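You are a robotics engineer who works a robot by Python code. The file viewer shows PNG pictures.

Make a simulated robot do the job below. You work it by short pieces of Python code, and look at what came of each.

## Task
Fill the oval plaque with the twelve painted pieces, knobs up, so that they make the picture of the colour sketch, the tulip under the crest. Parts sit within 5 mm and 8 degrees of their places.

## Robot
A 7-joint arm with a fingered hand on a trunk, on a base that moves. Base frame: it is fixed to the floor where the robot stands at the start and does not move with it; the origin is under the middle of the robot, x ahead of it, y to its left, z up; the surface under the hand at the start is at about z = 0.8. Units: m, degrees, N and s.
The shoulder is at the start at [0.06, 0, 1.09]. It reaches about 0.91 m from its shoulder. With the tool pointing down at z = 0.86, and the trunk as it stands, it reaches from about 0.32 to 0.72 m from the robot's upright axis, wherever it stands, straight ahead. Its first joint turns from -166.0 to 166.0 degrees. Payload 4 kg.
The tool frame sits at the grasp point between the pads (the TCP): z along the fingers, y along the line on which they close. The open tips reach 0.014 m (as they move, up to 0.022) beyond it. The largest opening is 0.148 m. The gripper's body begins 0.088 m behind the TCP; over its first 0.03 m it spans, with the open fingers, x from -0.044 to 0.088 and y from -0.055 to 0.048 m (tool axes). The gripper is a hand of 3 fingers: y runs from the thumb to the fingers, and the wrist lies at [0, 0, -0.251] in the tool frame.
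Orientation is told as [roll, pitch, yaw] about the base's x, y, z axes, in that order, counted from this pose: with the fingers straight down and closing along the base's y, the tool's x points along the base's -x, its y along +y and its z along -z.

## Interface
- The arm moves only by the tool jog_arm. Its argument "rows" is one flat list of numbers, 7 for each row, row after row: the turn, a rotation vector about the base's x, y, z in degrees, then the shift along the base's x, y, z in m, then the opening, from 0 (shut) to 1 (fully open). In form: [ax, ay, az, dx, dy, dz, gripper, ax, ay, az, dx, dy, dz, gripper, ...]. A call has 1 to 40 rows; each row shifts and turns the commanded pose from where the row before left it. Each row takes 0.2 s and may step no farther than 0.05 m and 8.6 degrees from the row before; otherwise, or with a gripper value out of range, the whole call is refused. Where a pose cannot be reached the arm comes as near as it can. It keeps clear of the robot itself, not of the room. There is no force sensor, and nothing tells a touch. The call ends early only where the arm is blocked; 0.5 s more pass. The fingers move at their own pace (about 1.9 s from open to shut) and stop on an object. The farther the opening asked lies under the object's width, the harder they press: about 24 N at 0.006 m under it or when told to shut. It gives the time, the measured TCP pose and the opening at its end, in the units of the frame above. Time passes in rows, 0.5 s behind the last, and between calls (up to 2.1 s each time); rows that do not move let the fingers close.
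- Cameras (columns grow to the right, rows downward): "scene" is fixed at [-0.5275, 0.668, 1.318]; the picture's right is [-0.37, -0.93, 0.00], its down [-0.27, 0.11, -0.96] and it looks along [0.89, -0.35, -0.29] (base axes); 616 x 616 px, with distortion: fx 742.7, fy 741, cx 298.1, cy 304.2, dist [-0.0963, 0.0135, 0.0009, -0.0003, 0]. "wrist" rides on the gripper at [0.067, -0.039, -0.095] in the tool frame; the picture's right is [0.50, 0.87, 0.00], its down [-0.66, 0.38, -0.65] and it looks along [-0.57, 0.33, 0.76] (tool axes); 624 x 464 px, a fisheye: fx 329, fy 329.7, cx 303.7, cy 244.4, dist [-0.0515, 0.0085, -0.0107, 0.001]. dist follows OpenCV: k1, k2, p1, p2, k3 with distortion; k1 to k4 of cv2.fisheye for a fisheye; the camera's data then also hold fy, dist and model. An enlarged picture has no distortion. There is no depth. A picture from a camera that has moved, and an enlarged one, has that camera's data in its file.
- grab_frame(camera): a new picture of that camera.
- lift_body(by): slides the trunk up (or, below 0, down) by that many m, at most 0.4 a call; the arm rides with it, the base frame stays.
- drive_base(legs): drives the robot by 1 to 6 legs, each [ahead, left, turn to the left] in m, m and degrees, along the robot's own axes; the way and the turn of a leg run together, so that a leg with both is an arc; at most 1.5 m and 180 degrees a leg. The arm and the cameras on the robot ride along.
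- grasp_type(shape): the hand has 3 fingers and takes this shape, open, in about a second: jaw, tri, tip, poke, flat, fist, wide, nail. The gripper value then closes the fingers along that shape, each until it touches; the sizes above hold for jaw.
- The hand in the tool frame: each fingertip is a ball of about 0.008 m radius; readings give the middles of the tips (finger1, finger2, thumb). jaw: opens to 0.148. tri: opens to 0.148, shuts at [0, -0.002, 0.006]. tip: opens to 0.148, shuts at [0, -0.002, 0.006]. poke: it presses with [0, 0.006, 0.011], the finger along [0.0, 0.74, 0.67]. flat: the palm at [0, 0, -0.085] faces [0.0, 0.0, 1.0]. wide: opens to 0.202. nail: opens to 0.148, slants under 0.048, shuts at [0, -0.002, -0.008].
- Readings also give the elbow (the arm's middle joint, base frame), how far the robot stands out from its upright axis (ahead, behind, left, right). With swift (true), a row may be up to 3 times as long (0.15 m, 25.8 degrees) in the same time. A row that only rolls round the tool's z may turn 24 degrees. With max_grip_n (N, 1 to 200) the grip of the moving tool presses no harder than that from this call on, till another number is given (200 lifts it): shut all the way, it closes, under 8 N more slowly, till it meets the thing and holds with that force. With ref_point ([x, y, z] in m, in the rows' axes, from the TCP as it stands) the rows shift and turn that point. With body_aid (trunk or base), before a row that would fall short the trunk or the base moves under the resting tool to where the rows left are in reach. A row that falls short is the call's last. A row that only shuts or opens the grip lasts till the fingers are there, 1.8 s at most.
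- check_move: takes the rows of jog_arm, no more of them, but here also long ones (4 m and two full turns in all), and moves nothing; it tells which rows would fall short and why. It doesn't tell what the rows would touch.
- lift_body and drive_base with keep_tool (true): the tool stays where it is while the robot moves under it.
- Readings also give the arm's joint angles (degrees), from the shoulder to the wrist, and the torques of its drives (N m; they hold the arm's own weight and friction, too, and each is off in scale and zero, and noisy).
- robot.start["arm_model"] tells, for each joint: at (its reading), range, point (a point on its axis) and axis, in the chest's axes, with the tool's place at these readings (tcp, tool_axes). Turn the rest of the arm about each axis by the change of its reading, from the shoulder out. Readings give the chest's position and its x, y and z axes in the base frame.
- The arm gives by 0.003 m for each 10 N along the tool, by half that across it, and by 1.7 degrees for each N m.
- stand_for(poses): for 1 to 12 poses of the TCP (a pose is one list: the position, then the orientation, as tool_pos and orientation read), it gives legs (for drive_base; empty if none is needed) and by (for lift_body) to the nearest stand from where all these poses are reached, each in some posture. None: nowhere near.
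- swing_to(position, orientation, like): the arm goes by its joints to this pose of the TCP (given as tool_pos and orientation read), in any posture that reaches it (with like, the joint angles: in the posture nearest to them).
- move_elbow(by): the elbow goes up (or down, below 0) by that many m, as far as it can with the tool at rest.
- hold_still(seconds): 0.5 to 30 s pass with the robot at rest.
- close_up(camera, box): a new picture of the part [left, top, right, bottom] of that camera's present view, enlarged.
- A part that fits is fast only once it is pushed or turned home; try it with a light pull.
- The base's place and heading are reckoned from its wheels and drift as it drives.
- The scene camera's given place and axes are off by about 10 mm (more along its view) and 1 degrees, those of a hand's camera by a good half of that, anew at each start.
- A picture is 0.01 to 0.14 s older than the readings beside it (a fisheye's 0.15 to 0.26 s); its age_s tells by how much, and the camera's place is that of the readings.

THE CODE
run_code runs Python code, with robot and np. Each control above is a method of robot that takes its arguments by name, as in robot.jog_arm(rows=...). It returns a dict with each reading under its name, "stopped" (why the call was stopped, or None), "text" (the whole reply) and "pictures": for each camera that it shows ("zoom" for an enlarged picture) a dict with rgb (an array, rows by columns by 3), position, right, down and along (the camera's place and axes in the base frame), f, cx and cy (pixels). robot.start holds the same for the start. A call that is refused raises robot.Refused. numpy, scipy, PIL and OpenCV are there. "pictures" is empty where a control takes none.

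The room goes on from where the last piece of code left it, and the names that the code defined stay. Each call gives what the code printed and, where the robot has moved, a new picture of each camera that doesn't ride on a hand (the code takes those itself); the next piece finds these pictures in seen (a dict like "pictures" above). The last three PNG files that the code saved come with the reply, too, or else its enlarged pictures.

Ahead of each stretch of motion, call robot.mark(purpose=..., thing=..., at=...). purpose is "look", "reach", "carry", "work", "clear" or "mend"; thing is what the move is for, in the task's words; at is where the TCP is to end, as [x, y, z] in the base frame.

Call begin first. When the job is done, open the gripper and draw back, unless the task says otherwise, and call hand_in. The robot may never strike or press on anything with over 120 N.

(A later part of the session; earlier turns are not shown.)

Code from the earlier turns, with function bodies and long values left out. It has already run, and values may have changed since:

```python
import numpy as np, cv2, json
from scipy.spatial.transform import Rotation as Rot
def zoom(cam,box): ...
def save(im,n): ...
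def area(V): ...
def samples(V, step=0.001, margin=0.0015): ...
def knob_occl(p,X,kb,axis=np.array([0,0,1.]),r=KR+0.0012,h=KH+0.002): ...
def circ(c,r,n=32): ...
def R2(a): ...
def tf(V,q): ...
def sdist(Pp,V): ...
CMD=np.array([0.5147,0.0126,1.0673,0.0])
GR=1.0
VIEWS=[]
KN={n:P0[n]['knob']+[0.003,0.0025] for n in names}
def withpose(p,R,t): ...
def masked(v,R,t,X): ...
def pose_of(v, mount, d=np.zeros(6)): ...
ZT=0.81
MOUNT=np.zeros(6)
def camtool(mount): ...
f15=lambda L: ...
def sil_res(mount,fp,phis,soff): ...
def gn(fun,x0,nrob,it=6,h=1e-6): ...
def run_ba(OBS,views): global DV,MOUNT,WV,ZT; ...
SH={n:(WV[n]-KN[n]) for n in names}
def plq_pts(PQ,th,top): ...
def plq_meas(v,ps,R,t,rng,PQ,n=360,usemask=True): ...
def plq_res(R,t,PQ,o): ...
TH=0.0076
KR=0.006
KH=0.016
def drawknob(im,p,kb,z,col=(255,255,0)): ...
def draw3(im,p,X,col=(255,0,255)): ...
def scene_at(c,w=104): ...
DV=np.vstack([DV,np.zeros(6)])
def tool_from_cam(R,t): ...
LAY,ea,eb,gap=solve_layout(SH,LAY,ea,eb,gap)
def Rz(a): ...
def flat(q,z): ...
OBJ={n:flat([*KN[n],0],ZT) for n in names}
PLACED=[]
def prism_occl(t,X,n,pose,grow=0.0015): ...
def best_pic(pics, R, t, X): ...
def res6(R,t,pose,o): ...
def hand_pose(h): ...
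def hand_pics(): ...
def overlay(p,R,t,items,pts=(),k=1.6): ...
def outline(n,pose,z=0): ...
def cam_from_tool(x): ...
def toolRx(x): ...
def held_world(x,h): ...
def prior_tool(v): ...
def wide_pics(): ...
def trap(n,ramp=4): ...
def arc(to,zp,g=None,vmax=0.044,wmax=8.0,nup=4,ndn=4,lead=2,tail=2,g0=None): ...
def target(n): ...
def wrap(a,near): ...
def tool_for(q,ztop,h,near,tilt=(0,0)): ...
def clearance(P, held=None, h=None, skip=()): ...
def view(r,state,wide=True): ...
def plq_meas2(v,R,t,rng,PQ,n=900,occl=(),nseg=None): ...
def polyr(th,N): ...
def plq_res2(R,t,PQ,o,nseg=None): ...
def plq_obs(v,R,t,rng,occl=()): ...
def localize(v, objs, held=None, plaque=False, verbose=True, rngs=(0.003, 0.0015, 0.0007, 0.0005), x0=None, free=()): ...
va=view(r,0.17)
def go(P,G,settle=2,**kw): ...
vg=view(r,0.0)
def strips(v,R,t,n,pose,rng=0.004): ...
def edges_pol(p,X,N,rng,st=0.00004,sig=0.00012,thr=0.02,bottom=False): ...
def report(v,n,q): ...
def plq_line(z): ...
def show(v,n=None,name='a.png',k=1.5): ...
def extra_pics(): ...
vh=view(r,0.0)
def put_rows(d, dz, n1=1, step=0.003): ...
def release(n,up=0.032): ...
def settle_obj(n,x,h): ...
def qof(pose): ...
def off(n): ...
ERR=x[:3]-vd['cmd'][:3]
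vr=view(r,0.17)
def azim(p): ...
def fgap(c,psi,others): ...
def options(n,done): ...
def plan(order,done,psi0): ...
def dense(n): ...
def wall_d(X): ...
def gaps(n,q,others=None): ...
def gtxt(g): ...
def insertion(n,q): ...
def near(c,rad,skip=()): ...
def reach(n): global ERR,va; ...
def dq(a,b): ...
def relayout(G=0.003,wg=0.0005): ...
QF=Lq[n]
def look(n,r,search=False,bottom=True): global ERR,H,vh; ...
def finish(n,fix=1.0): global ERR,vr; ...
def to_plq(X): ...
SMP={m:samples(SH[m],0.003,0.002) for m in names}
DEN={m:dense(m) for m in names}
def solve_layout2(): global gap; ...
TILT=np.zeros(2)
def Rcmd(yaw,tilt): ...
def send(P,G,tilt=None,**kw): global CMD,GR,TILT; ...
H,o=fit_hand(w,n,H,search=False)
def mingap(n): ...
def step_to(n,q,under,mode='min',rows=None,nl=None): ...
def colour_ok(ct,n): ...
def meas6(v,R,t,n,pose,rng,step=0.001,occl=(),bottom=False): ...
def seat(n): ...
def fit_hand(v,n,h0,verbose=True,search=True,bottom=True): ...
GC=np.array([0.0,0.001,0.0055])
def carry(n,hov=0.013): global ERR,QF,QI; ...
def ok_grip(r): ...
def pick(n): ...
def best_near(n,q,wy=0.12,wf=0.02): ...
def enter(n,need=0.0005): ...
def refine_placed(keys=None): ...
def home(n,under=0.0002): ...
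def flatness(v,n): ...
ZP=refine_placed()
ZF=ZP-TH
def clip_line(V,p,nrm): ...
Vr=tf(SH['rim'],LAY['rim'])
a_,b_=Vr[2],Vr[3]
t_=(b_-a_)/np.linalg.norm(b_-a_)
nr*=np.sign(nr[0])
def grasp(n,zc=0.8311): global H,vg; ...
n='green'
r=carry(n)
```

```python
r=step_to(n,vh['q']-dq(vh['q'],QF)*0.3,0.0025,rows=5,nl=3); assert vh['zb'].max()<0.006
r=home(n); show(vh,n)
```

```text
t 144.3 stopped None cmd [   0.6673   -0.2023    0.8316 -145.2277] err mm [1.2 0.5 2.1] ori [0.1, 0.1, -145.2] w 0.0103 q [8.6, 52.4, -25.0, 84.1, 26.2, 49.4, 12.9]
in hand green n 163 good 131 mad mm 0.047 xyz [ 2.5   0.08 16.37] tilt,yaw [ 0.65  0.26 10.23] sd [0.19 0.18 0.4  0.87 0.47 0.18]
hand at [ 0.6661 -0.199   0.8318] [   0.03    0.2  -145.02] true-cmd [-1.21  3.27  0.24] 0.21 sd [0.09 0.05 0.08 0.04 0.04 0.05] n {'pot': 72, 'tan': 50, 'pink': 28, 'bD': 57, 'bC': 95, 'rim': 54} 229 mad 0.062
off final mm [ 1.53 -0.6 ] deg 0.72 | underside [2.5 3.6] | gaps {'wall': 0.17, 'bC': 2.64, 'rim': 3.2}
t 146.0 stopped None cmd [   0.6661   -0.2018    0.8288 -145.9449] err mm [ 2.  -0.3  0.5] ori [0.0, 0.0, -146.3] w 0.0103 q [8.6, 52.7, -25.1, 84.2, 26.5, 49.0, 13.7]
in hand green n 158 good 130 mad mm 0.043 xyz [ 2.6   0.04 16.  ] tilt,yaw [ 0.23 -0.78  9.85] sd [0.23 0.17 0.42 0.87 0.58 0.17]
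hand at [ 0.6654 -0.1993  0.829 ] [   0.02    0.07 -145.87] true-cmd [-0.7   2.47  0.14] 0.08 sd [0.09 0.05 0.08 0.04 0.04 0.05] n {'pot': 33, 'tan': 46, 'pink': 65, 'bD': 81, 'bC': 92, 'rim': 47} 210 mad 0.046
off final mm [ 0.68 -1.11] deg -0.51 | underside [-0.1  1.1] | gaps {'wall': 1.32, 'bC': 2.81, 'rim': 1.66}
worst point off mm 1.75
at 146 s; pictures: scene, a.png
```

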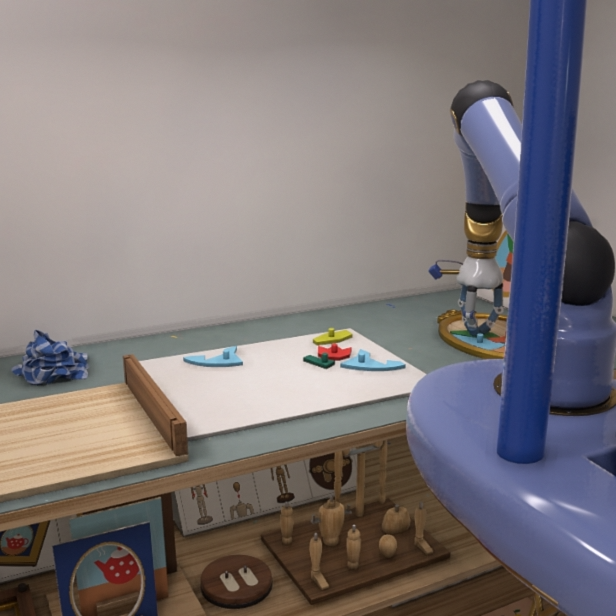

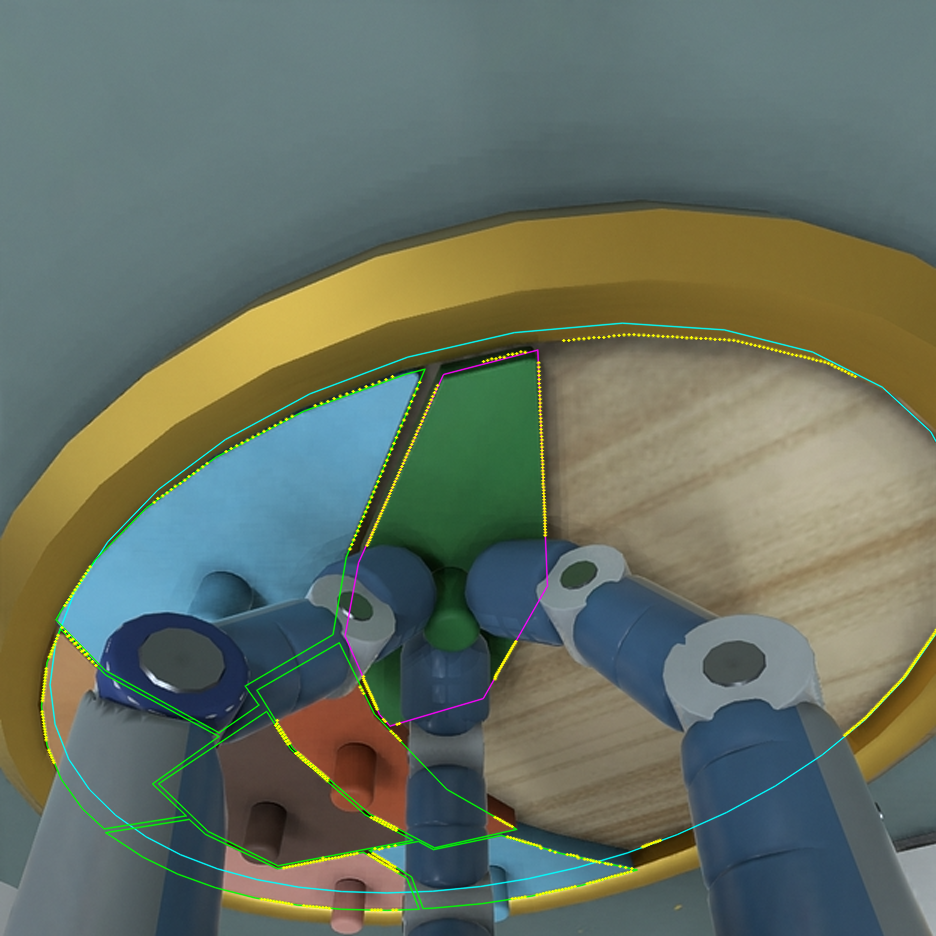

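```python
def ease(n,gain=1.0,dz=0.0):
    d=dq(vh['q'],QF)*gain; P=[CMD+[-d[0]*a,-d[1]*a,dz*a,-np.degrees(d[2])*a] for a in (0.5,1)]
    r=go(P,[GR]*2); look(n,r,bottom=False)
    print('worst point off mm',round(np.linalg.norm(tf(SH[n],vh['q'])-tf(SH[n],QF),axis=1).max()*1000,2)); return r
r=ease(n)
if np.linalg.norm(tf(SH[n],vh['q'])-tf(SH[n],QF),axis=1).max()<0.001:
    r=finish(n,fix=0.0); flatness(vr,n); show(vr)
else: show(vh,n)
```

```text
t 146.9 stopped None cmd [   0.6654   -0.2007    0.8288 -145.4373] err mm [ 1.5  0.9 -0.1] ori [0.1, -0.1, -145.8] w 0.0103 q [8.5, 52.5, -25.0, 84.5, 26.3, 48.8, 13.3]
in hand green n 164 good 137 mad mm 0.042 xyz [ 2.49 -0.02 15.88] tilt,yaw [-0.05 -0.45 10.21] sd [0.18 0.17 0.4  0.87 0.49 0.17]
hand at [ 0.6649 -0.1981  0.8288] [   0.07    0.   -145.37] true-cmd [-0.47  2.64 -0.04] 0.06 sd [0.08 0.05 0.08 0.04 0.03 0.05] n {'pot': 37, 'tan': 45, 'pink': 65, 'bD': 80, 'bC': 92, 'rim': 54} 212 mad 0.042
off final mm [0.19 0.14] deg 0.34 | underside [0.  0.8] | gaps {'wall': 0.09, 'bC': 1.47, 'rim': 1.49}
worst point off mm 0.42
t 149.5 stopped None cmd [   0.6654   -0.2007    0.8603 -145.4373] err mm [0.9 1.  1. ] ori [0.0, 0.0, -145.8] w 0.026 q [7.8, 49.2, -26.1, 84.5, 24.9, 52.1, 14.2]
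hand at [ 0.6644 -0.1979  0.861 ] [   0.08    0.07 -145.42] true-cmd [-0.95  2.83  0.73] 0.02 sd [0.1  0.07 0.1  0.05 0.04 0.06] n {'pot': 63, 'tan': 8, 'pink': 103, 'bD': 69, 'bC': 94, 'rim': 42, 'green': 116} 191 mad 0.082
   green moved [-0.12 -0.32] 0.02 sd [0.14 0.13 0.2 ]
green lies: off nominal (array([0.03, 0.37]), np.float64(0.33)) off final [ 0.08 -0.18  0.36] {'wall': 0.41, 'bC': 1.62, 'rim': 1.45}
  flat? green n 195 dz 1.81 tilt [1.1 0.5] sd [0.8  1.07 0.8 ]
at 150 s; pictures: scene, a.png
```

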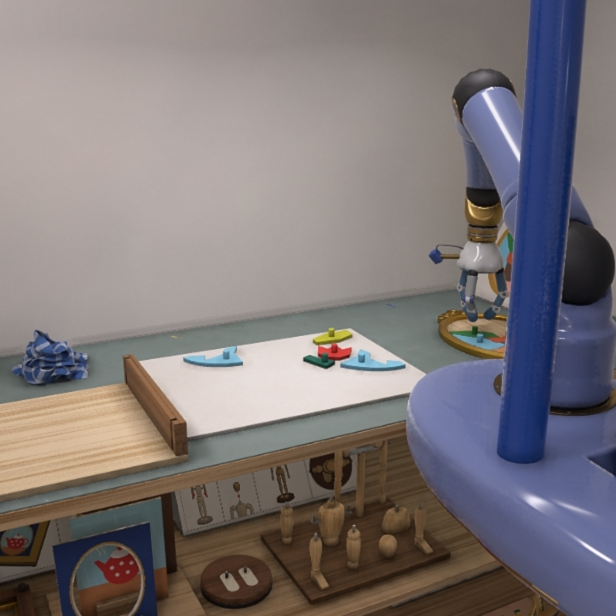

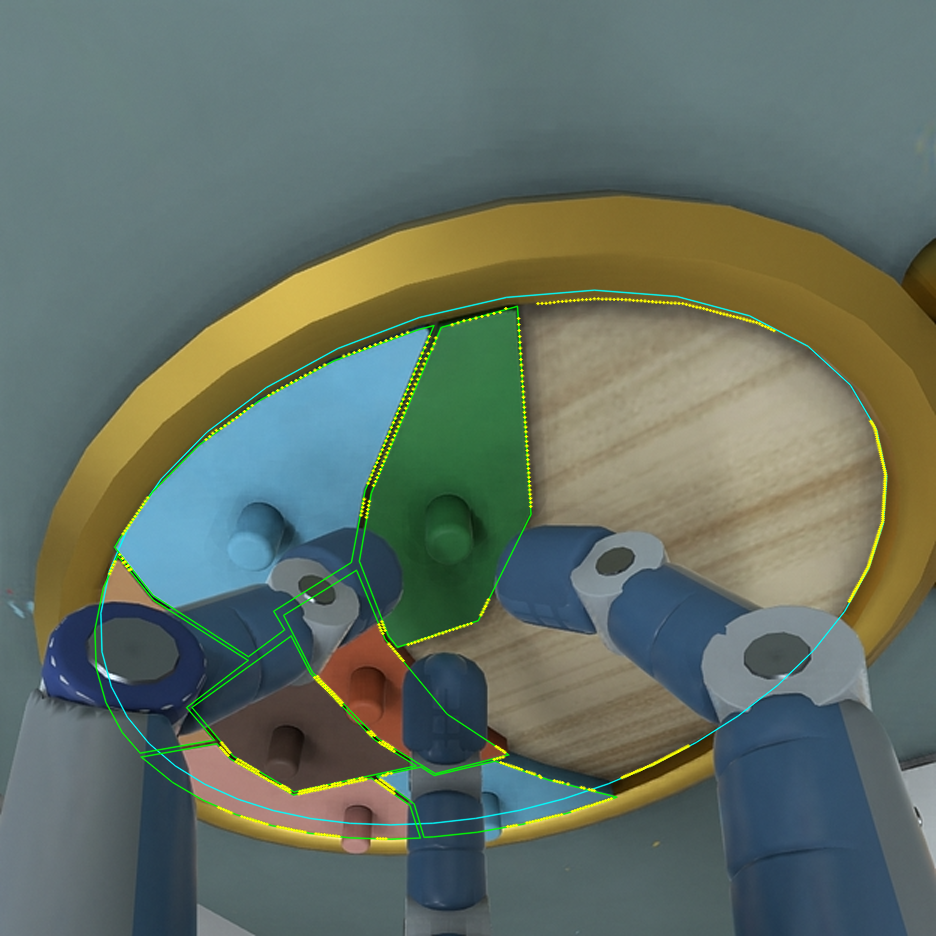

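```python
n='lime'; r=pick(n); show(vh,n)
```

```text
13 (np.float64(0.0119), ('finger-knob', 'lime', 12))
t 152.6 stopped None cmd [   0.762     0.0809    0.853  -175.    ] err mm [0.4 1.6 1.2] ori [0.3, 0.1, -175.0] w 0.026 q [-22.6, 59.3, -31.8, 68.4, 31.2, 60.5, 73.4]
hand at [0.7623 0.0833 0.8534] [   0.17    0.13 -175.02] true-cmd [0.29 2.38 0.36] -0.02 sd [0.26 0.23 0.26 0.09 0.07 0.08] n {'red': 49, 'stem': 49, 'bB': 181, 'lime': 72}  mad 0.047
   lime moved [0.21 0.05] 0.15 sd [0.24 0.39 0.27]
knob from tool axis mm [  0.92  -0.84 -38.76]
t 155.4 stopped None cmd [   0.7631    0.0806    0.8311 -175.    ] err mm [2.3 0.6 0.9] ori [0.3, 0.1, -175.0] w 0.0101 q [-21.9, 61.6, -30.9, 67.7, 31.8, 58.7, 73.2]
[[0.0101, 0.0066, 0.0056], [-0.0102, 0.0063, 0.0057], [0.0003, -0.013, 0.0059]]
in hand lime n 195 good 151 mad mm 0.064 xyz [ 0.52 -0.56 16.1 ] tilt,yaw [  1.17   1.26 174.19] sd [0.26 0.27 0.4  0.67 0.57 0.55]
final-nominal [ 0.68 -0.58  0.16] {'wall': 0.38, 'bD': 1.19, 'rim': 1.32} 
insert-final [0.61 0.96 1.33] {'wall': 1.31, 'bD': 1.89, 'rim': 1.29}
34 (np.float64(0.02), ('piece-knob', 'bD', 33))
t 162.7 stopped None cmd [ 0.6699 -0.3062  0.842  18.6119] err mm [ 1.7 -1.8  0.9] ori [0.1, 0.1, 18.0] w 0.0107 q [38.7, 57.8, 9.0, 65.6, -9.2, 57.3, -136.9]
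in hand lime n 158 good 121 mad mm 0.054 xyz [ 0.34 -1.1  16.05] tilt,yaw [  1.19   0.79 175.96] sd [0.33 0.33 0.53 0.87 0.75 0.6 ]
hand at [ 0.6689 -0.3044  0.8429] [-0.06  0.21 18.18] true-cmd [-1.03  1.81  0.85] -0.43 sd [0.06 0.05 0.07 0.04 0.03 0.03] n {'pot': 150, 'tan': 136, 'pink': 161, 'bD': 164, 'bC': 55, 'rim': 116, 'green': 65} 161 mad 0.071
off final mm [1.26 0.2 ] deg 2.66 | underside [13.3 15.3] | gaps {'wall': 0.42, 'bD': 1.56, 'rim': 0.62}
at 163 s; pictures: scene, r.png, g.png, a.png
```

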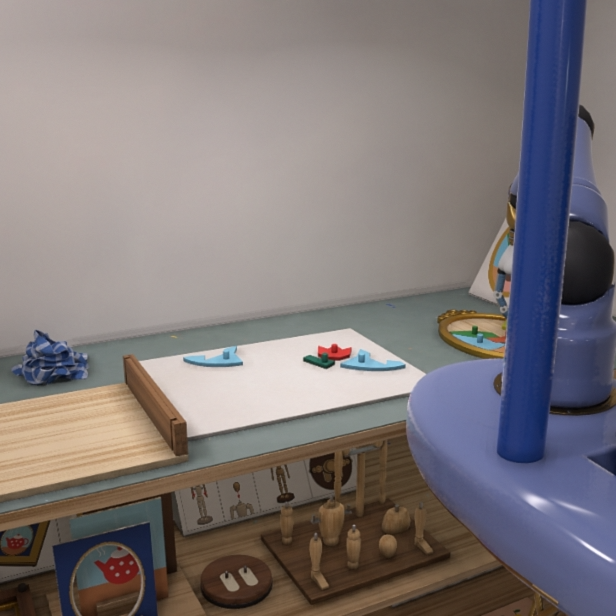

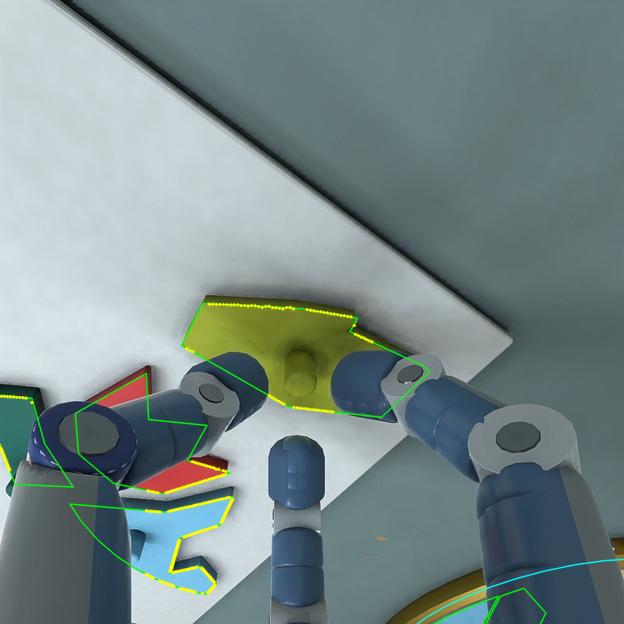

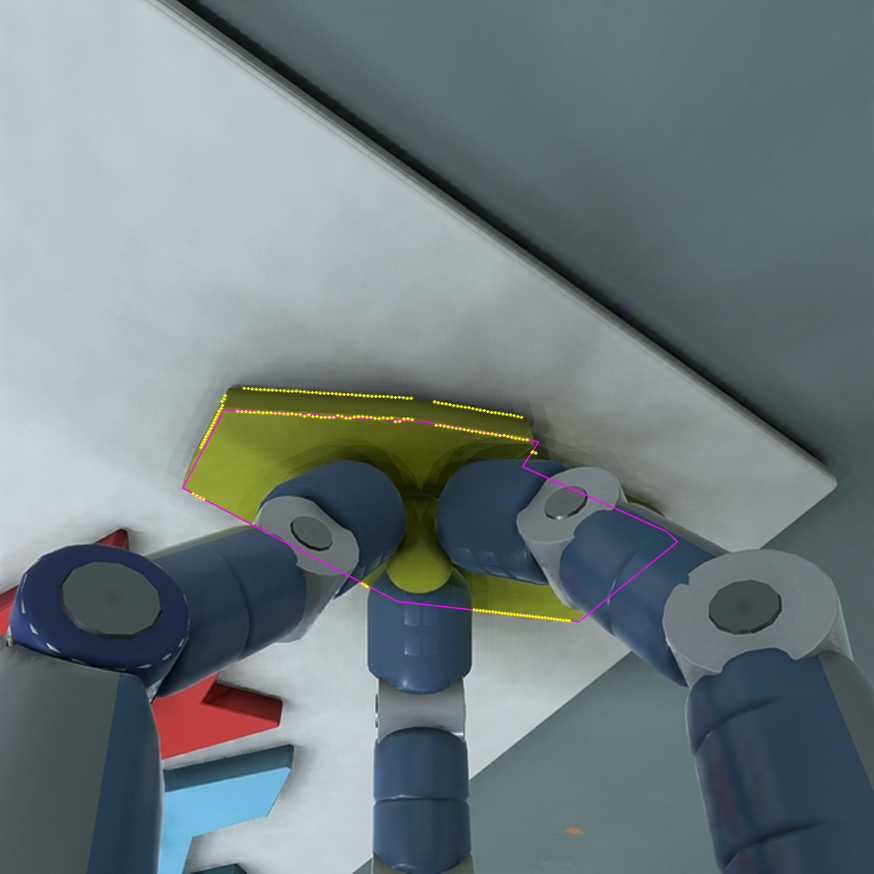

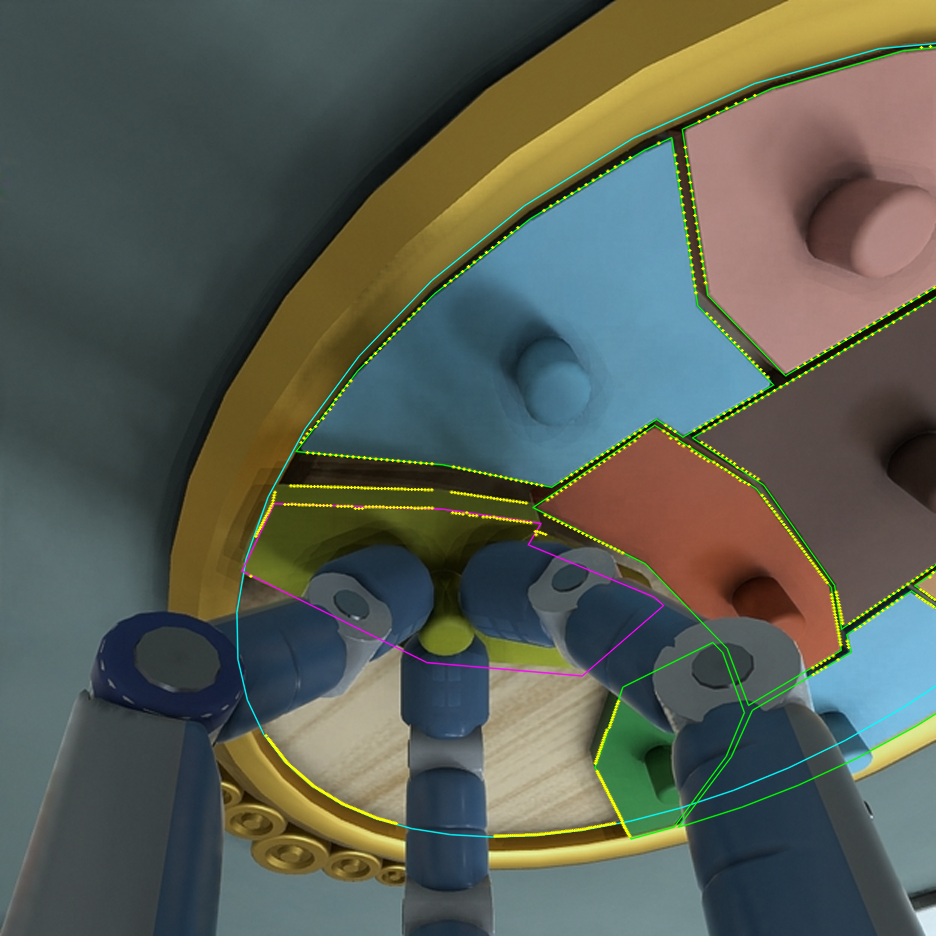

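```python
R,t=camtool(MOUNT); zz=zoom('wrist',[215,170,395,350])
save(np.clip(strips(vh,R,t,n,hand_pose(H),0.004)*1.3,0,255).astype(np.uint8),'b.png')
res_=[]
for dyaw in (0,2,4):
    for tl in (-0.03,0,0.03):
        h=H+[0,0,0,tl,tl,np.radians(dyaw)]
        for rng in (0.003,0.002,0.001,0.0005):
            o=meas6(vh,R,t,n,hand_pose(h),rng,step=0.0007,bottom=True); m=len(o[0])
            h,C,rr=gn(lambda x:np.r_[res6(R,t,hand_pose(x),o)/(0.0001+rng*0.2),(x[:5]-[0,0.001,0.016,0,0])/[0.001,0.001,0.0006,0.03,0.03]],h,m,it=4)
        res_.append((np.sum(1/(1+rr[:m]**2)),h,o)); print(m,round(res_[-1][0]),np.round(h[:3]*1000,2),np.round(np.degrees(h[3:]),2))
sc,h,o=max(res_,key=lambda a:a[0])
save(overlay(zz,R,t,[(outline(n,hand_pose(h)),(255,0,255))],[o[2]],1.7),'a.png')
```

```text
159 114 [ 0.32 -0.78 16.07] [  2.12   1.46 175.61]
191 142 [ 0.18 -0.39 16.43] [  3.57   3.08 175.63]
190 144 [ 0.17 -0.41 16.42] [  3.5    3.19 175.68]
190 141 [ 0.16 -0.48 16.43] [  3.34   3.18 175.85]
189 140 [ 0.19 -0.5  16.4 ] [  3.3    3.16 175.91]
188 139 [ 0.24 -0.48 16.36] [  3.35   3.14 175.88]
190 144 [ 0.17 -0.42 16.42] [  3.48   3.18 175.71]
190 141 [ 0.16 -0.48 16.43] [  3.34   3.18 175.85]
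190 141 [ 0.18 -0.49 16.41] [  3.32   3.17 175.89]
at 163 s; pictures: b.png, a.png
```

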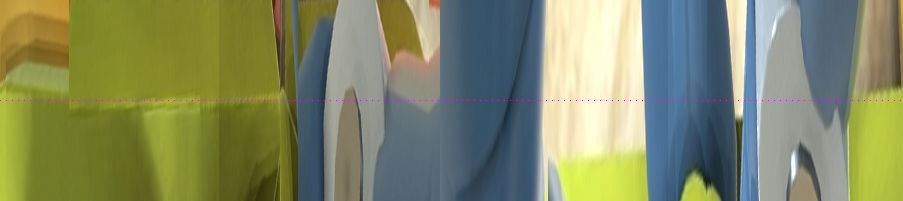

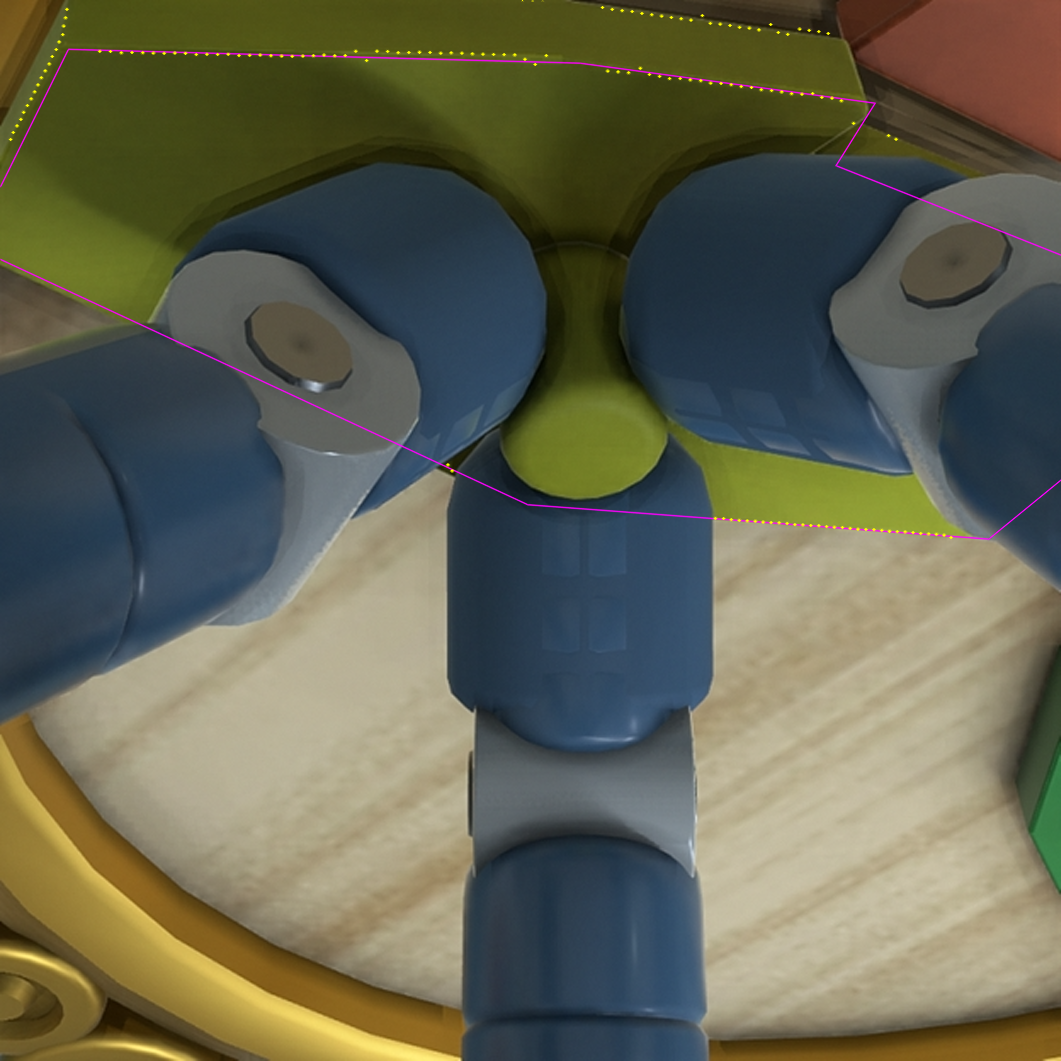

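```python
def edge_report(v,R,t,n,pose,bottom=True):
    o=meas6(v,R,t,n,pose,0.0008,step=0.0005,bottom=bottom); Ro,to=pose; c=(t-to)@Ro; D=o[2]@R@Ro; X=c+D*((o[0][:,2]-c[2])/D[:,2])[:,None]
    d=o[1][:,:2]-o[0][:,:2]; d/=np.linalg.norm(d,axis=1,keepdims=True); e=np.sign(area(SH[n]))*((X-o[0])[:,0]*d[:,1]-(X-o[0])[:,1]*d[:,0])
    print({(int(k),'b' if z<0 else 't'):(int(m.sum()),round(float(np.median(e[m]))*1000,2)) for k in sorted(set(o[3])) for z in (0,-TH) for m in [(o[3]==k)&(o[0][:,2]==z)] if m.sum()>3})
print(np.round(SH[n]*1000,1))
edge_report(va,*cam_from_tool(va['x']),n,OBJ[n])
for i in (0,1,2):
    w=dict(full=VIEWS[i]['full'],mask=VIEWS[i]['mask'],pics=[VIEWS[i]['z'][n]]); edge_report(w,*pose_of(VIEWS[i],MOUNT,DV[i]),n,flat([*KN[n],0],ZT))
edge_report(vg,*camtool(MOUNT),n,hand_pose(vg['h'])); edge_report(vh,*camtool(MOUNT),n,hand_pose(h))
def knob_lines(pose): return [(np.c_[circ((0,0),rr_,40),np.full(40,z)]@pose[0].T+pose[1],(0,255,255)) for rr_,z in ((KR,0.0005),(KR,0.0145),(KR-0.0013,0.016))]
R,t=camtool(MOUNT)
def cropc(im): return im[330:830,250:750]
save(np.hstack([cropc(overlay(va['pics'][0],*cam_from_tool(va['x']),knob_lines(OBJ[n])+[(outline(n,OBJ[n]),(255,0,255))])),cropc(overlay(vg['pics'][0],R,t,knob_lines(hand_pose(vg['h']))+[(outline(n,hand_pose(vg['h'])),(255,0,255))])),cropc(overlay(vh['pics'][0],R,t,knob_lines(hand_pose(h))+[(outline(n,hand_pose(h)),(255,0,255))]))]),'a.png')
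```

```text
[[-20.   40. ]
 [-17.4  40.1]
 [ -0.5  41. ]
 [ 17.3  11.7]
 [ 25.8  -7.3]
 [ 20.2  -8.6]
 [ 25.2 -42.2]
 [ 24.7 -46.1]
 [ -3.4 -46.8]
 [-21.4 -10.2]]
{(1, 'b'): (26, -0.18), (2, 't'): (61, 0.02), (2, 'b'): (61, -0.34), (3, 't'): (34, 0.06), (3, 'b'): (34, -0.46), (4, 't'): (4, 0.14), (5, 't'): (15, -0.74), (5, 'b'): (28, -0.18), (8, 't'): (35, 0.06), (9, 't'): (25, 0.02)}
{(1, 't'): (26, -0.26), (2, 't'): (61, -0.1), (3, 't'): (11, -0.06), (5, 't'): (60, -0.04), (7, 't'): (48, 0.22), (7, 'b'): (48, -0.1), (8, 't'): (74, 0.02), (8, 'b'): (53, -0.66), (9, 't'): (93, 0.06), (9, 'b'): (43, -0.74)}
{(1, 't'): (26, -0.18), (2, 't'): (61, 0.02), (3, 't'): (15, -0.06), (5, 't'): (60, 0.02), (7, 't'): (48, 0.18), (7, 'b'): (48, -0.02), (8, 't'): (74, -0.02), (8, 'b'): (74, -0.54), (9, 't'): (93, -0.02), (9, 'b'): (93, -0.62)}
{(1, 't'): (26, 0.18), (1, 'b'): (26, -0.06), (2, 't'): (61, 0.06), (3, 't'): (17, -0.02), (5, 't'): (58, -0.0), (7, 't'): (48, -0.1), (8, 't'): (74, -0.1), (8, 'b'): (74, -0.5), (9, 't'): (93, -0.02), (9, 'b'): (93, -0.62)}
{(1, 'b'): (26, 0.02), (2, 't'): (61, -0.1), (2, 'b'): (61, 0.1), (3, 't'): (34, -0.1), (3, 'b'): (34, 0.02), (8, 't'): (45, -0.02), (9, 't'): (9, 0.06)}
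{(1, 'b'): (26, 0.0), (2, 't'): (61, -0.06), (2, 'b'): (61, 0.06), (3, 't'): (34, -0.14), (3, 'b'): (34, -0.18), (5, 'b'): (7, -0.46), (8, 't'): (41, -0.06)}
at 163 s; pictures: a.png
```

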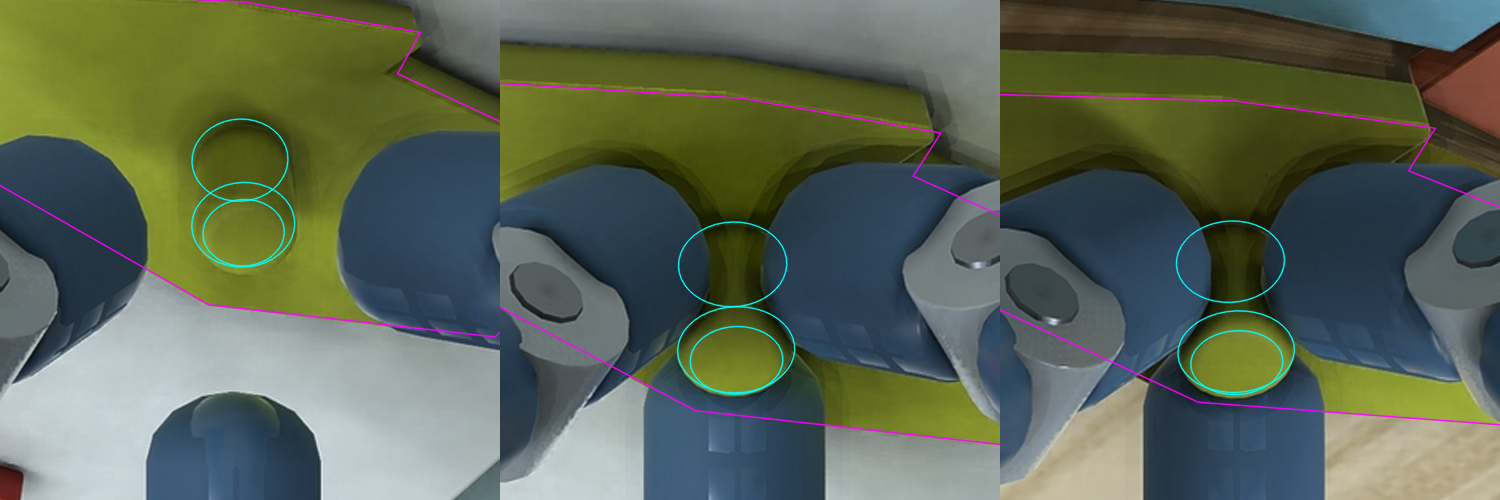

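```python
TB=0.0069
import inspect
def meas6(v,R,t,n,pose,rng,step=0.001,occl=(),bottom=False):
    Ro,to=pose; V=SH[n]; E,T,X,N=samples(V,step,0.0018); c=(t-to)@Ro
    w=TH*((c[:2]-X)*N).sum(1)/c[2]; out=[]
    for z,sel in ((0,~((w>0.00015)&(w<0.0009))),(-TB,(w>0.00015)&bottom)):
        if sel.sum()==0: continue
        Xl=np.c_[X[sel],np.full(sel.sum(),z)]; X3=Xl@Ro.T+to; N3=np.c_[N[sel],np.zeros(sel.sum())]@Ro.T; e=E[sel]
        ok=~masked(v,R,t,X3)&~knob_occl(dict(position=t),X3,to,Ro[:,2],h=KH+0.001)
        if z<0: ok&=~prism_occl(t,X3+N3*0.0006,n,pose,0.0)
        for m,pm in occl:
            if m==n: continue
            if np.linalg.norm(pm[1]-to)<0.12: ok&=~knob_occl(dict(position=t),X3,pm[1],pm[0][:,2],h=KH+0.001)
            if np.linalg.norm(pm[1]-to)<0.2: ok&=~prism_occl(t,X3,m,pm)
        k=best_pic(v['pics'],R,t,X3)
        for j in set(k[ok])-{-1}:
            q=ok&(k==j); s,o,ct=edges_pol(withpose(v['pics'][j],R,t),X3[q],N3[q],rng,bottom=z<0); o&=colour_ok(ct,n)
            d=(X3[q]+N3[q]*s[:,None]-t)@R.T; d/=np.linalg.norm(d,axis=1,keepdims=True); eq=e[q][o]
            out.append((np.c_[V[eq],np.full(len(eq),z)],np.c_[V[(eq+1)%len(V)],np.full(len(eq),z)],d[o],eq))
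    if not out: return np.zeros((0,3)),np.zeros((0,3)),np.zeros((0,3)),np.zeros(0,int)
    return [np.concatenate(q) for q in zip(*out)]
SH['lime'][5]=[0.0197,-0.0070]; SMP[n]=samples(SH[n],0.003,0.002); DEN[n]=dense(n)
def fit_hand(v,n,h0,verbose=True,search=True,bottom=True):
    R,t=camtool(MOUNT); pr=np.array([GC[0],GC[1],0.016,0,0]); sd=np.array([0.001,0.001,0.0006,0.03,0.03]); best=None
    st=[(0,0,dy,0.0015 if search else 0.0012) for dy in ((0,-2,2,-4,4) if search else (0,-1.5,1.5))]+[(0,0,0,0.003)]+[(a,b,0,0.0007) for a,b in ((1,0),(-1,0),(0,1),(0,-1),(-0.8,0.6),(0.8,-0.6))]
    for i,(dx,dy,dw,r0) in enumerate(st):
        h=np.array(h0 if 0.001<r0<0.002 else best[1],float); h+=[dx*1e-3,dy*1e-3,0,0,0,np.radians(dw)]
        for rng in ((r0,0.0007,0.0005) if r0<0.002 else (0.003,0.002,0.001,0.0005)):
            o=meas6(v,R,t,n,hand_pose(h),rng,step=0.0007,bottom=bottom); m=len(o[0])
            h,C,rr=gn(lambda x:np.r_[res6(R,t,hand_pose(x),o)/(0.0001+rng*(0.1 if rng<0.001 else 0.2)),(x[:5]-pr)/sd,(x[5]-h0[5])/0.2],h,m,it=4)
        sc=np.sum(1/(1+rr[:m]**2))
        if best is None or sc>best[0]: best=(sc,h,C,rr,m,o)
    sc,h,C,rr,m,o=best; v['oh']=o; v['h']=h
    if verbose: print('in hand',n,'n',m,'good',round(sc),'mad mm',round(np.median(np.abs(rr[:m]))*0.15,3),'xyz',np.round(h[:3]*1000,2),'tilt,yaw',np.round(np.degrees(h[3:]),2),'sd',np.round(np.sqrt(np.diag(C))*[1e3,1e3,1e3,57,57,57],2))
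    return h,o
fit_hand(vg,n,vg['h']); H=h.copy(); look(n,r,search=True); show(vh,n)
print('piece tilt in the base frame',np.round(np.degrees(held_world(vh['x'],H)[0][:2,2]),2))
QF=relayout()[n]-[0.0002,0,0]; print(np.round(dq(QF,target(n))*[1e3,1e3,57.3],2),gtxt(gaps(n,QF)))
```

```text
in hand lime n 190 good 143 mad mm 0.061 xyz [ 1.12 -0.51 16.24] tilt,yaw [  1.41  -0.39 173.81] sd [0.26 0.29 0.41 0.78 0.67 0.59]
in hand lime n 189 good 160 mad mm 0.028 xyz [ 0.28 -1.32 16.23] tilt,yaw [  3.92   2.56 175.07] sd [0.28 0.28 0.4  0.8  0.71 0.66]
hand at [ 0.6689 -0.3044  0.8429] [-0.05  0.22 18.19] true-cmd [-1.02  1.79  0.86] -0.42 sd [0.06 0.05 0.08 0.04 0.03 0.03] n {'pot': 150, 'tan': 132, 'pink': 161, 'bD': 164, 'bC': 55, 'rim': 117, 'green': 65} 161 mad 0.067
off final mm [ 1.18 -0.81] deg 1.71 | underside [10.7 17.3] | gaps {'wall': -0.54, 'bD': 1.23, 'rim': 0.95}
piece tilt in the base frame [1.4  4.63]
[ 0.75 -0.59  0.19] {'wall': 0.35, 'bD': 1.24, 'rim': 1.5}
at 163 s; pictures: a.png
```

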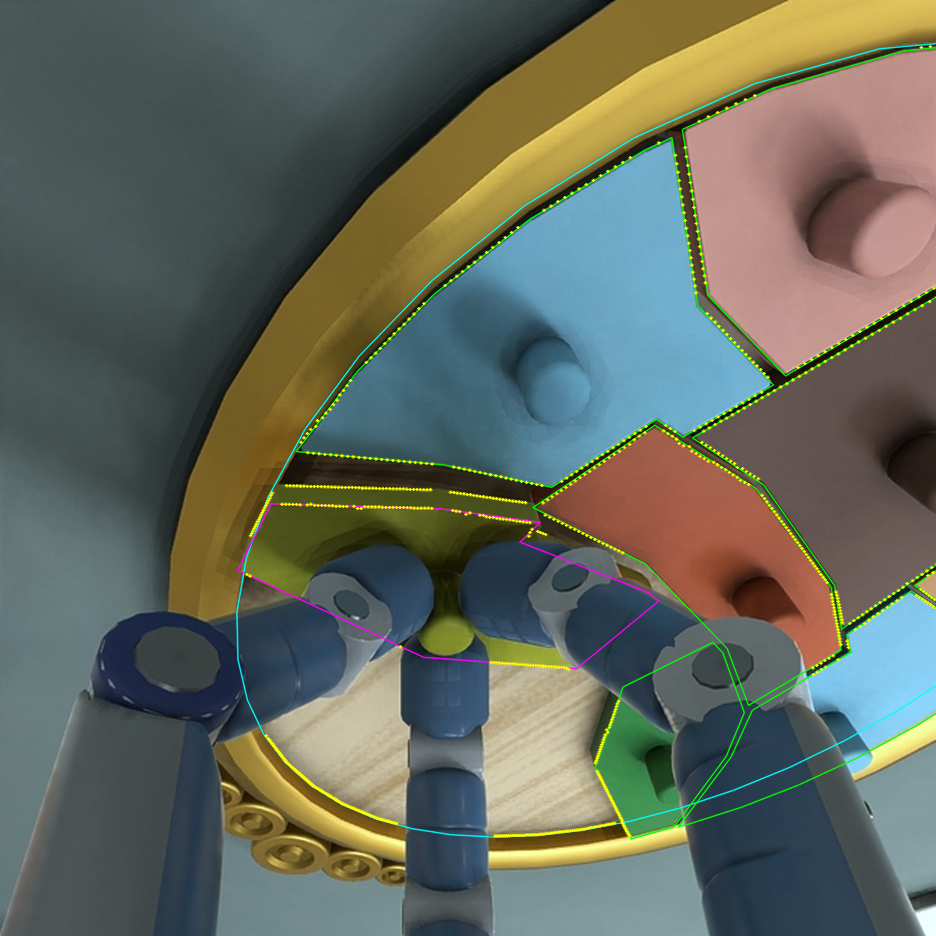

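```python
def level_to(n,q,under,frac=0.85,rows=5):
    x=vh['x']; Ro,to=held_world(x,H); w=np.cross(Ro[:,2],[0,0,1.])*frac; d=dq(vh['q'],q); L=np.linalg.norm(d[:2]); d[:2]*=max(0.6,1-0.0003/max(L,1e-6))
    Rd=Rz(-d[2])@Rot.from_rotvec(w).as_matrix(); mid=to-Ro[:,2]*TH/2; Rn=Rd@Ro
    zmin=(np.c_[SH[n],np.full(len(SH[n]),-TH/2)]@Rn.T)[:,2].min(); mid2=np.r_[mid[:2]-d[:2],ZF+under-zmin]
    D=np.r_[mid2+Rd@(x[:3]-mid)-x[:3],-np.degrees(d[2])]; print('  tilt by',np.round(np.degrees(w[:2]),2),'move',np.round(D[:3]*1000,2),round(D[3],2))
    P=[CMD+D*k for k in np.r_[trap(rows-1,2)[1:],1]]; r=go(P,[GR]*len(P),tilt=TILT+w[:2]); look(n,r); print('  piece tilt',np.round(np.degrees(held_world(vh['x'],H)[0][:2,2]),2)); return r
for o_ in ([1.5,1.0,0.5],[2.5,1.2,0.5],[2.5,1.5,1.0],[3.5,1.5,1],[7,3.5,0],[7,3.5,1]): print(o_,gtxt(gaps(n,QF+np.array(o_)*[1e-3,1e-3,np.pi/180])))
QI=insertion(n,QF); print(np.round(dq(QI,QF)*[1e3,1e3,57.3],2),gtxt(gaps(n,QI)))
r=level_to(n,QI,0.0092); show(vh,n)
```

```text
[1.5, 1.0, 0.5] {'wall': 0.85, 'bD': 2.9, 'rim': 1.78}
[2.5, 1.2, 0.5] {'wall': 0.67, 'bD': 3.83, 'rim': 1.83}
[2.5, 1.5, 1.0] {'wall': 1.05, 'bD': 3.86, 'rim': 1.75}
[3.5, 1.5, 1] {'wall': 0.69, 'bD': 4.66, 'rim': 2.03}
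[7, 3.5, 0] {'wall': 1.06, 'rim': 3.78}
[7, 3.5, 1] {'wall': 1.28, 'rim': 3.73}
[0.64 1.41 1.02] {'wall': 1.65, 'bD': 2.28, 'rim': 1.63}
  tilt by [ 3.94 -1.19] move [-0.81  0.54 -4.42] -0.65
t 164.3 stopped None cmd [ 0.6691 -0.3057  0.8376 17.9642] err mm [ 1.2 -1.3  1.2] ori [3.2, -2.4, 17.6] w 0.0108 q [41.4, 59.1, 11.3, 64.4, -6.9, 58.3, -139.3]
in hand lime n 177 good 138 mad mm 0.034 xyz [ 0.3  -1.27 16.19] tilt,yaw [  4.11   2.67 174.97] sd [0.32 0.31 0.45 0.9  0.74 0.75]
hand at [ 0.6688 -0.3042  0.8384] [ 3.1  -2.35 17.63] true-cmd [-0.33  1.53  0.76] -0.34 sd [0.06 0.05 0.07 0.04 0.03 0.03] n {'pot': 150, 'tan': 133, 'pink': 162, 'bD': 164, 'bC': 60, 'rim': 116, 'green': 63} 158 mad 0.071
off final mm [1.44 0.79] deg 1.14 | underside [ 8.8 10.4] | gaps {'wall': 0.81, 'bD': 2.55, 'rim': 2.23}
  piece tilt [-0.01  1.06]
at 164 s; pictures: scene, a.png
```

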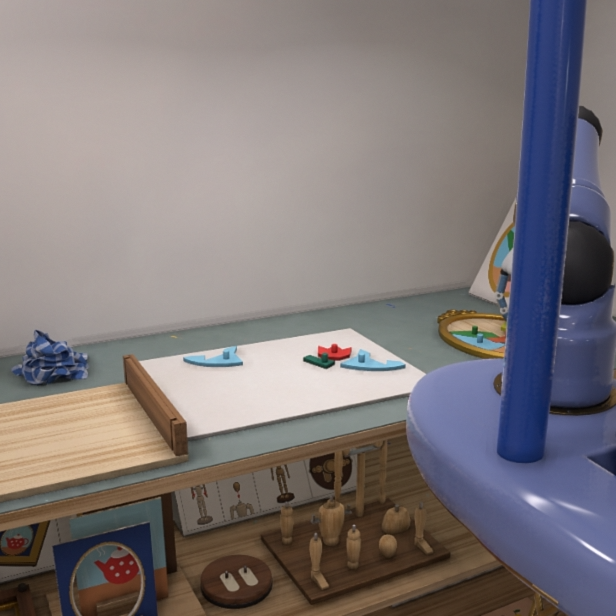

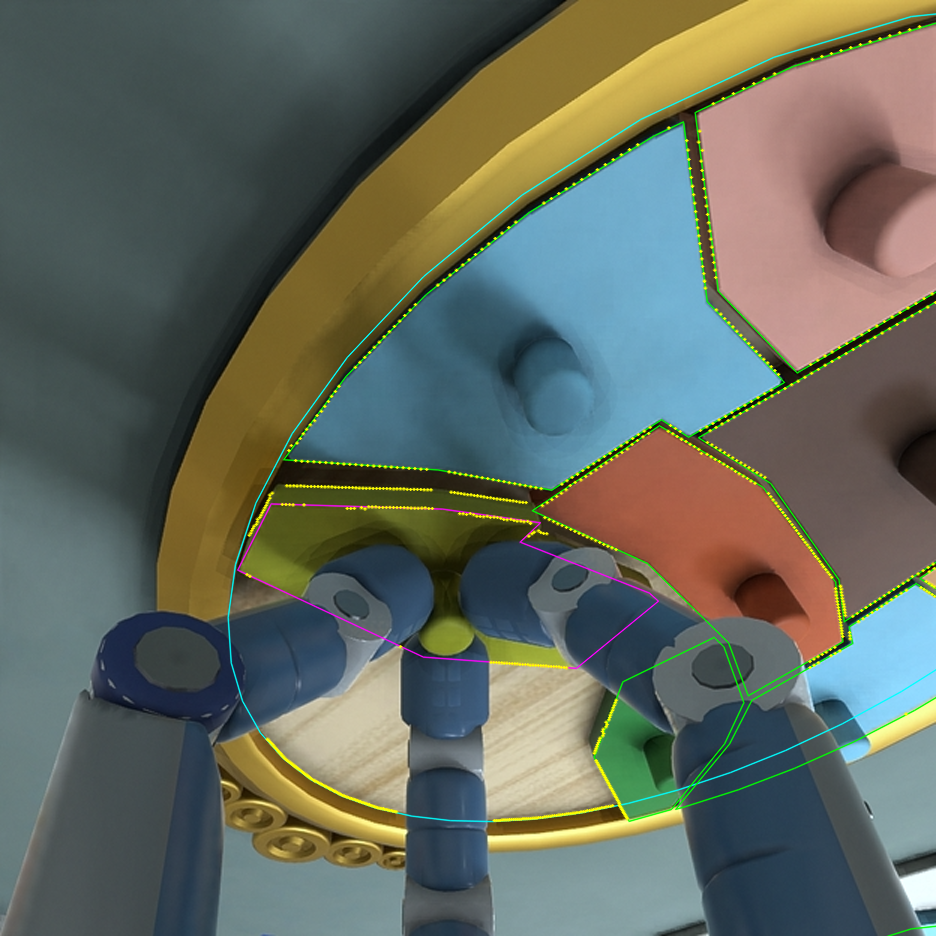

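```python
def fit_hand(v,n,h0,verbose=True,search=True,bottom=True):
    R,t=camtool(MOUNT); pr=np.array([GC[0],GC[1],0.016,0,0]); sd=np.array([0.001,0.001,0.0006,0.03,0.03]); best=None
    if not bottom: pr=np.array(h0[:5],float); sd=np.array([0.0004,0.0004,0.0003,0.012,0.012])
    st=[(0,0,dy,0.0015 if search else 0.0012) for dy in ((0,-2,2,-4,4) if search else (0,-1.5,1.5))]+[(0,0,0,0.003)]+[(a,b,0,0.0007) for a,b in ((1,0),(-1,0),(0,1),(0,-1),(-0.8,0.6),(0.8,-0.6))]
    for i,(dx,dy,dw,r0) in enumerate(st):
        h=np.array(h0 if 0.001<r0<0.002 else best[1],float); h+=[dx*1e-3,dy*1e-3,0,0,0,np.radians(dw)]
        for rng in ((r0,0.0007,0.0005) if r0<0.002 else (0.003,0.002,0.001,0.0005)):
            o=meas6(v,R,t,n,hand_pose(h),rng,step=0.0007,bottom=bottom); m=len(o[0])
            h,C,rr=gn(lambda x:np.r_[res6(R,t,hand_pose(x),o)/(0.0001+rng*(0.1 if rng<0.001 else 0.2)),(x[:5]-pr)/sd,(x[5]-h0[5])/0.2],h,m,it=4)
        sc=np.sum(1/(1+rr[:m]**2))-0.5*np.sum(rr[m:]**2)
        if best is None or sc>best[0]: best=(sc,h,C,rr,m,o)
    sc,h,C,rr,m,o=best; v['oh']=o; v['h']=h
    if verbose: print('in hand',n,'n',m,'good',round(sc),'mad mm',round(np.median(np.abs(rr[:m]))*0.15,3),'xyz',np.round(h[:3]*1000,2),'tilt,yaw',np.round(np.degrees(h[3:]),2),'sd',np.round(np.sqrt(np.diag(C))*[1e3,1e3,1e3,57,57,57],2))
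    return h,o
r=step_to(n,vh['q']+[-0.0002,0.0005,0],0.0025,rows=4,nl=1); show(vh,n)
```

```text
t 165.6 stopped None cmd [ 0.669  -0.3054  0.8313 17.9642] err mm [1.7 0.4 1.8] ori [3.0, -2.4, 17.5] w 0.0102 q [41.3, 59.8, 11.3, 64.2, -7.0, 57.7, -139.2]
in hand lime n 119 good 79 mad mm 0.087 xyz [ 0.03 -1.29 15.98] tilt,yaw [  3.49   1.71 174.48] sd [0.2  0.15 0.26 0.53 0.44 0.53]
hand at [ 0.6696 -0.3037  0.8317] [ 3.09 -2.35 17.64] true-cmd [0.58 1.64 0.35] -0.32 sd [0.06 0.06 0.07 0.04 0.03 0.03] n {'pot': 150, 'tan': 126, 'pink': 161, 'bD': 164, 'bC': 58, 'rim': 102, 'green': 65} 157 mad 0.078
off final mm [2.67 1.48] deg 0.65 | underside [2.6 3.6] | gaps {'wall': 0.9, 'bD': 4.09, 'rim': 1.75}
at 166 s; pictures: scene, a.png
```

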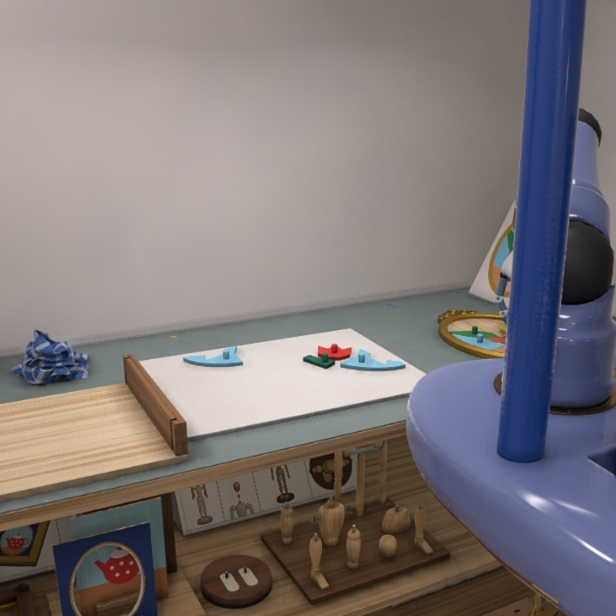

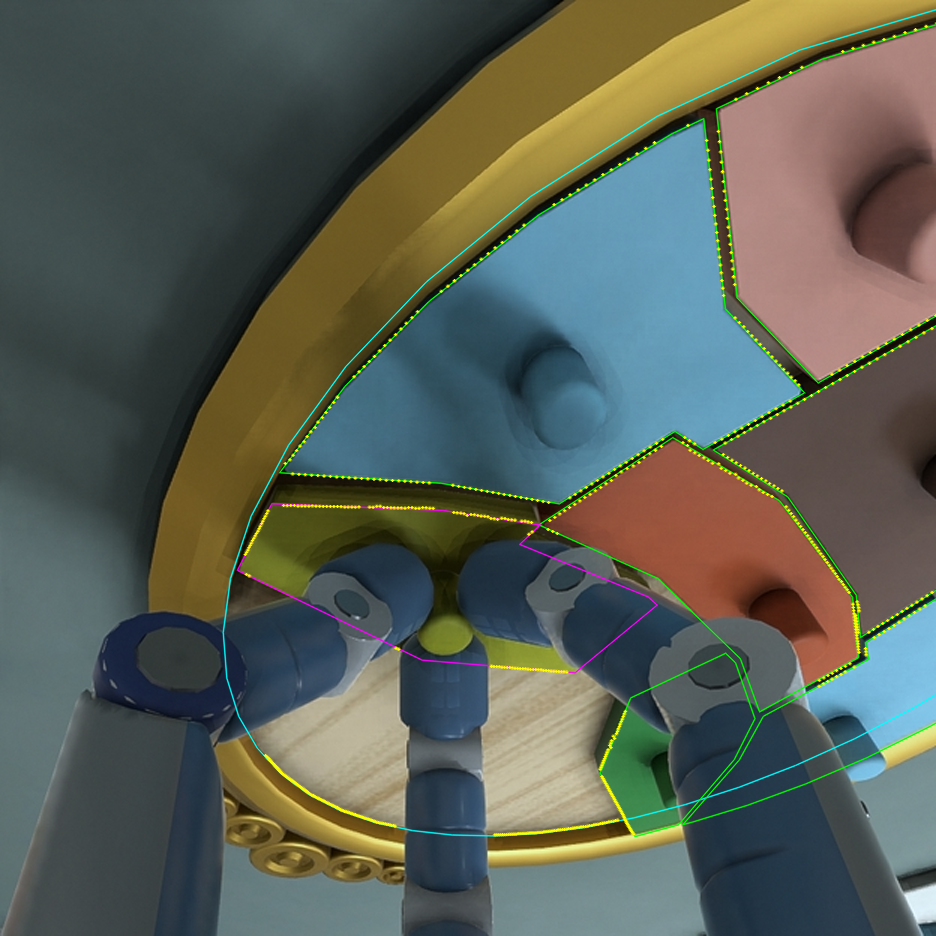

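```python
r=home(n,0.0004); show(vh,n)
```

```text
t 167.3 stopped None cmd [ 0.6666 -0.3067  0.8286 17.3136] err mm [ 1.  -0.8  2.4] ori [3.5, -1.9, 16.9] w 0.0102 q [41.4, 60.0, 11.1, 64.1, -6.9, 58.1, -139.0]
in hand lime n 124 good 103 mad mm 0.049 xyz [ 0.37 -1.42 15.98] tilt,yaw [  3.     0.89 173.93] sd [0.19 0.15 0.26 0.53 0.42 0.5 ]
hand at [ 0.6664 -0.3053  0.8297] [ 3.42 -1.93 17.12] true-cmd [-0.16  1.45  1.06] -0.2 sd [0.06 0.06 0.07 0.04 0.03 0.03] n {'pot': 150, 'tan': 131, 'pink': 162, 'bD': 164, 'bC': 58, 'rim': 92, 'green': 68} 155 mad 0.082
off final mm [-0.78 -0.03] deg -0.44 | underside [0.8 1.7] | gaps {'wall': 0.51, 'bD': 0.57, 'rim': 1.01}
worst point off mm 1.09
at 167 s; pictures: scene, a.png
```

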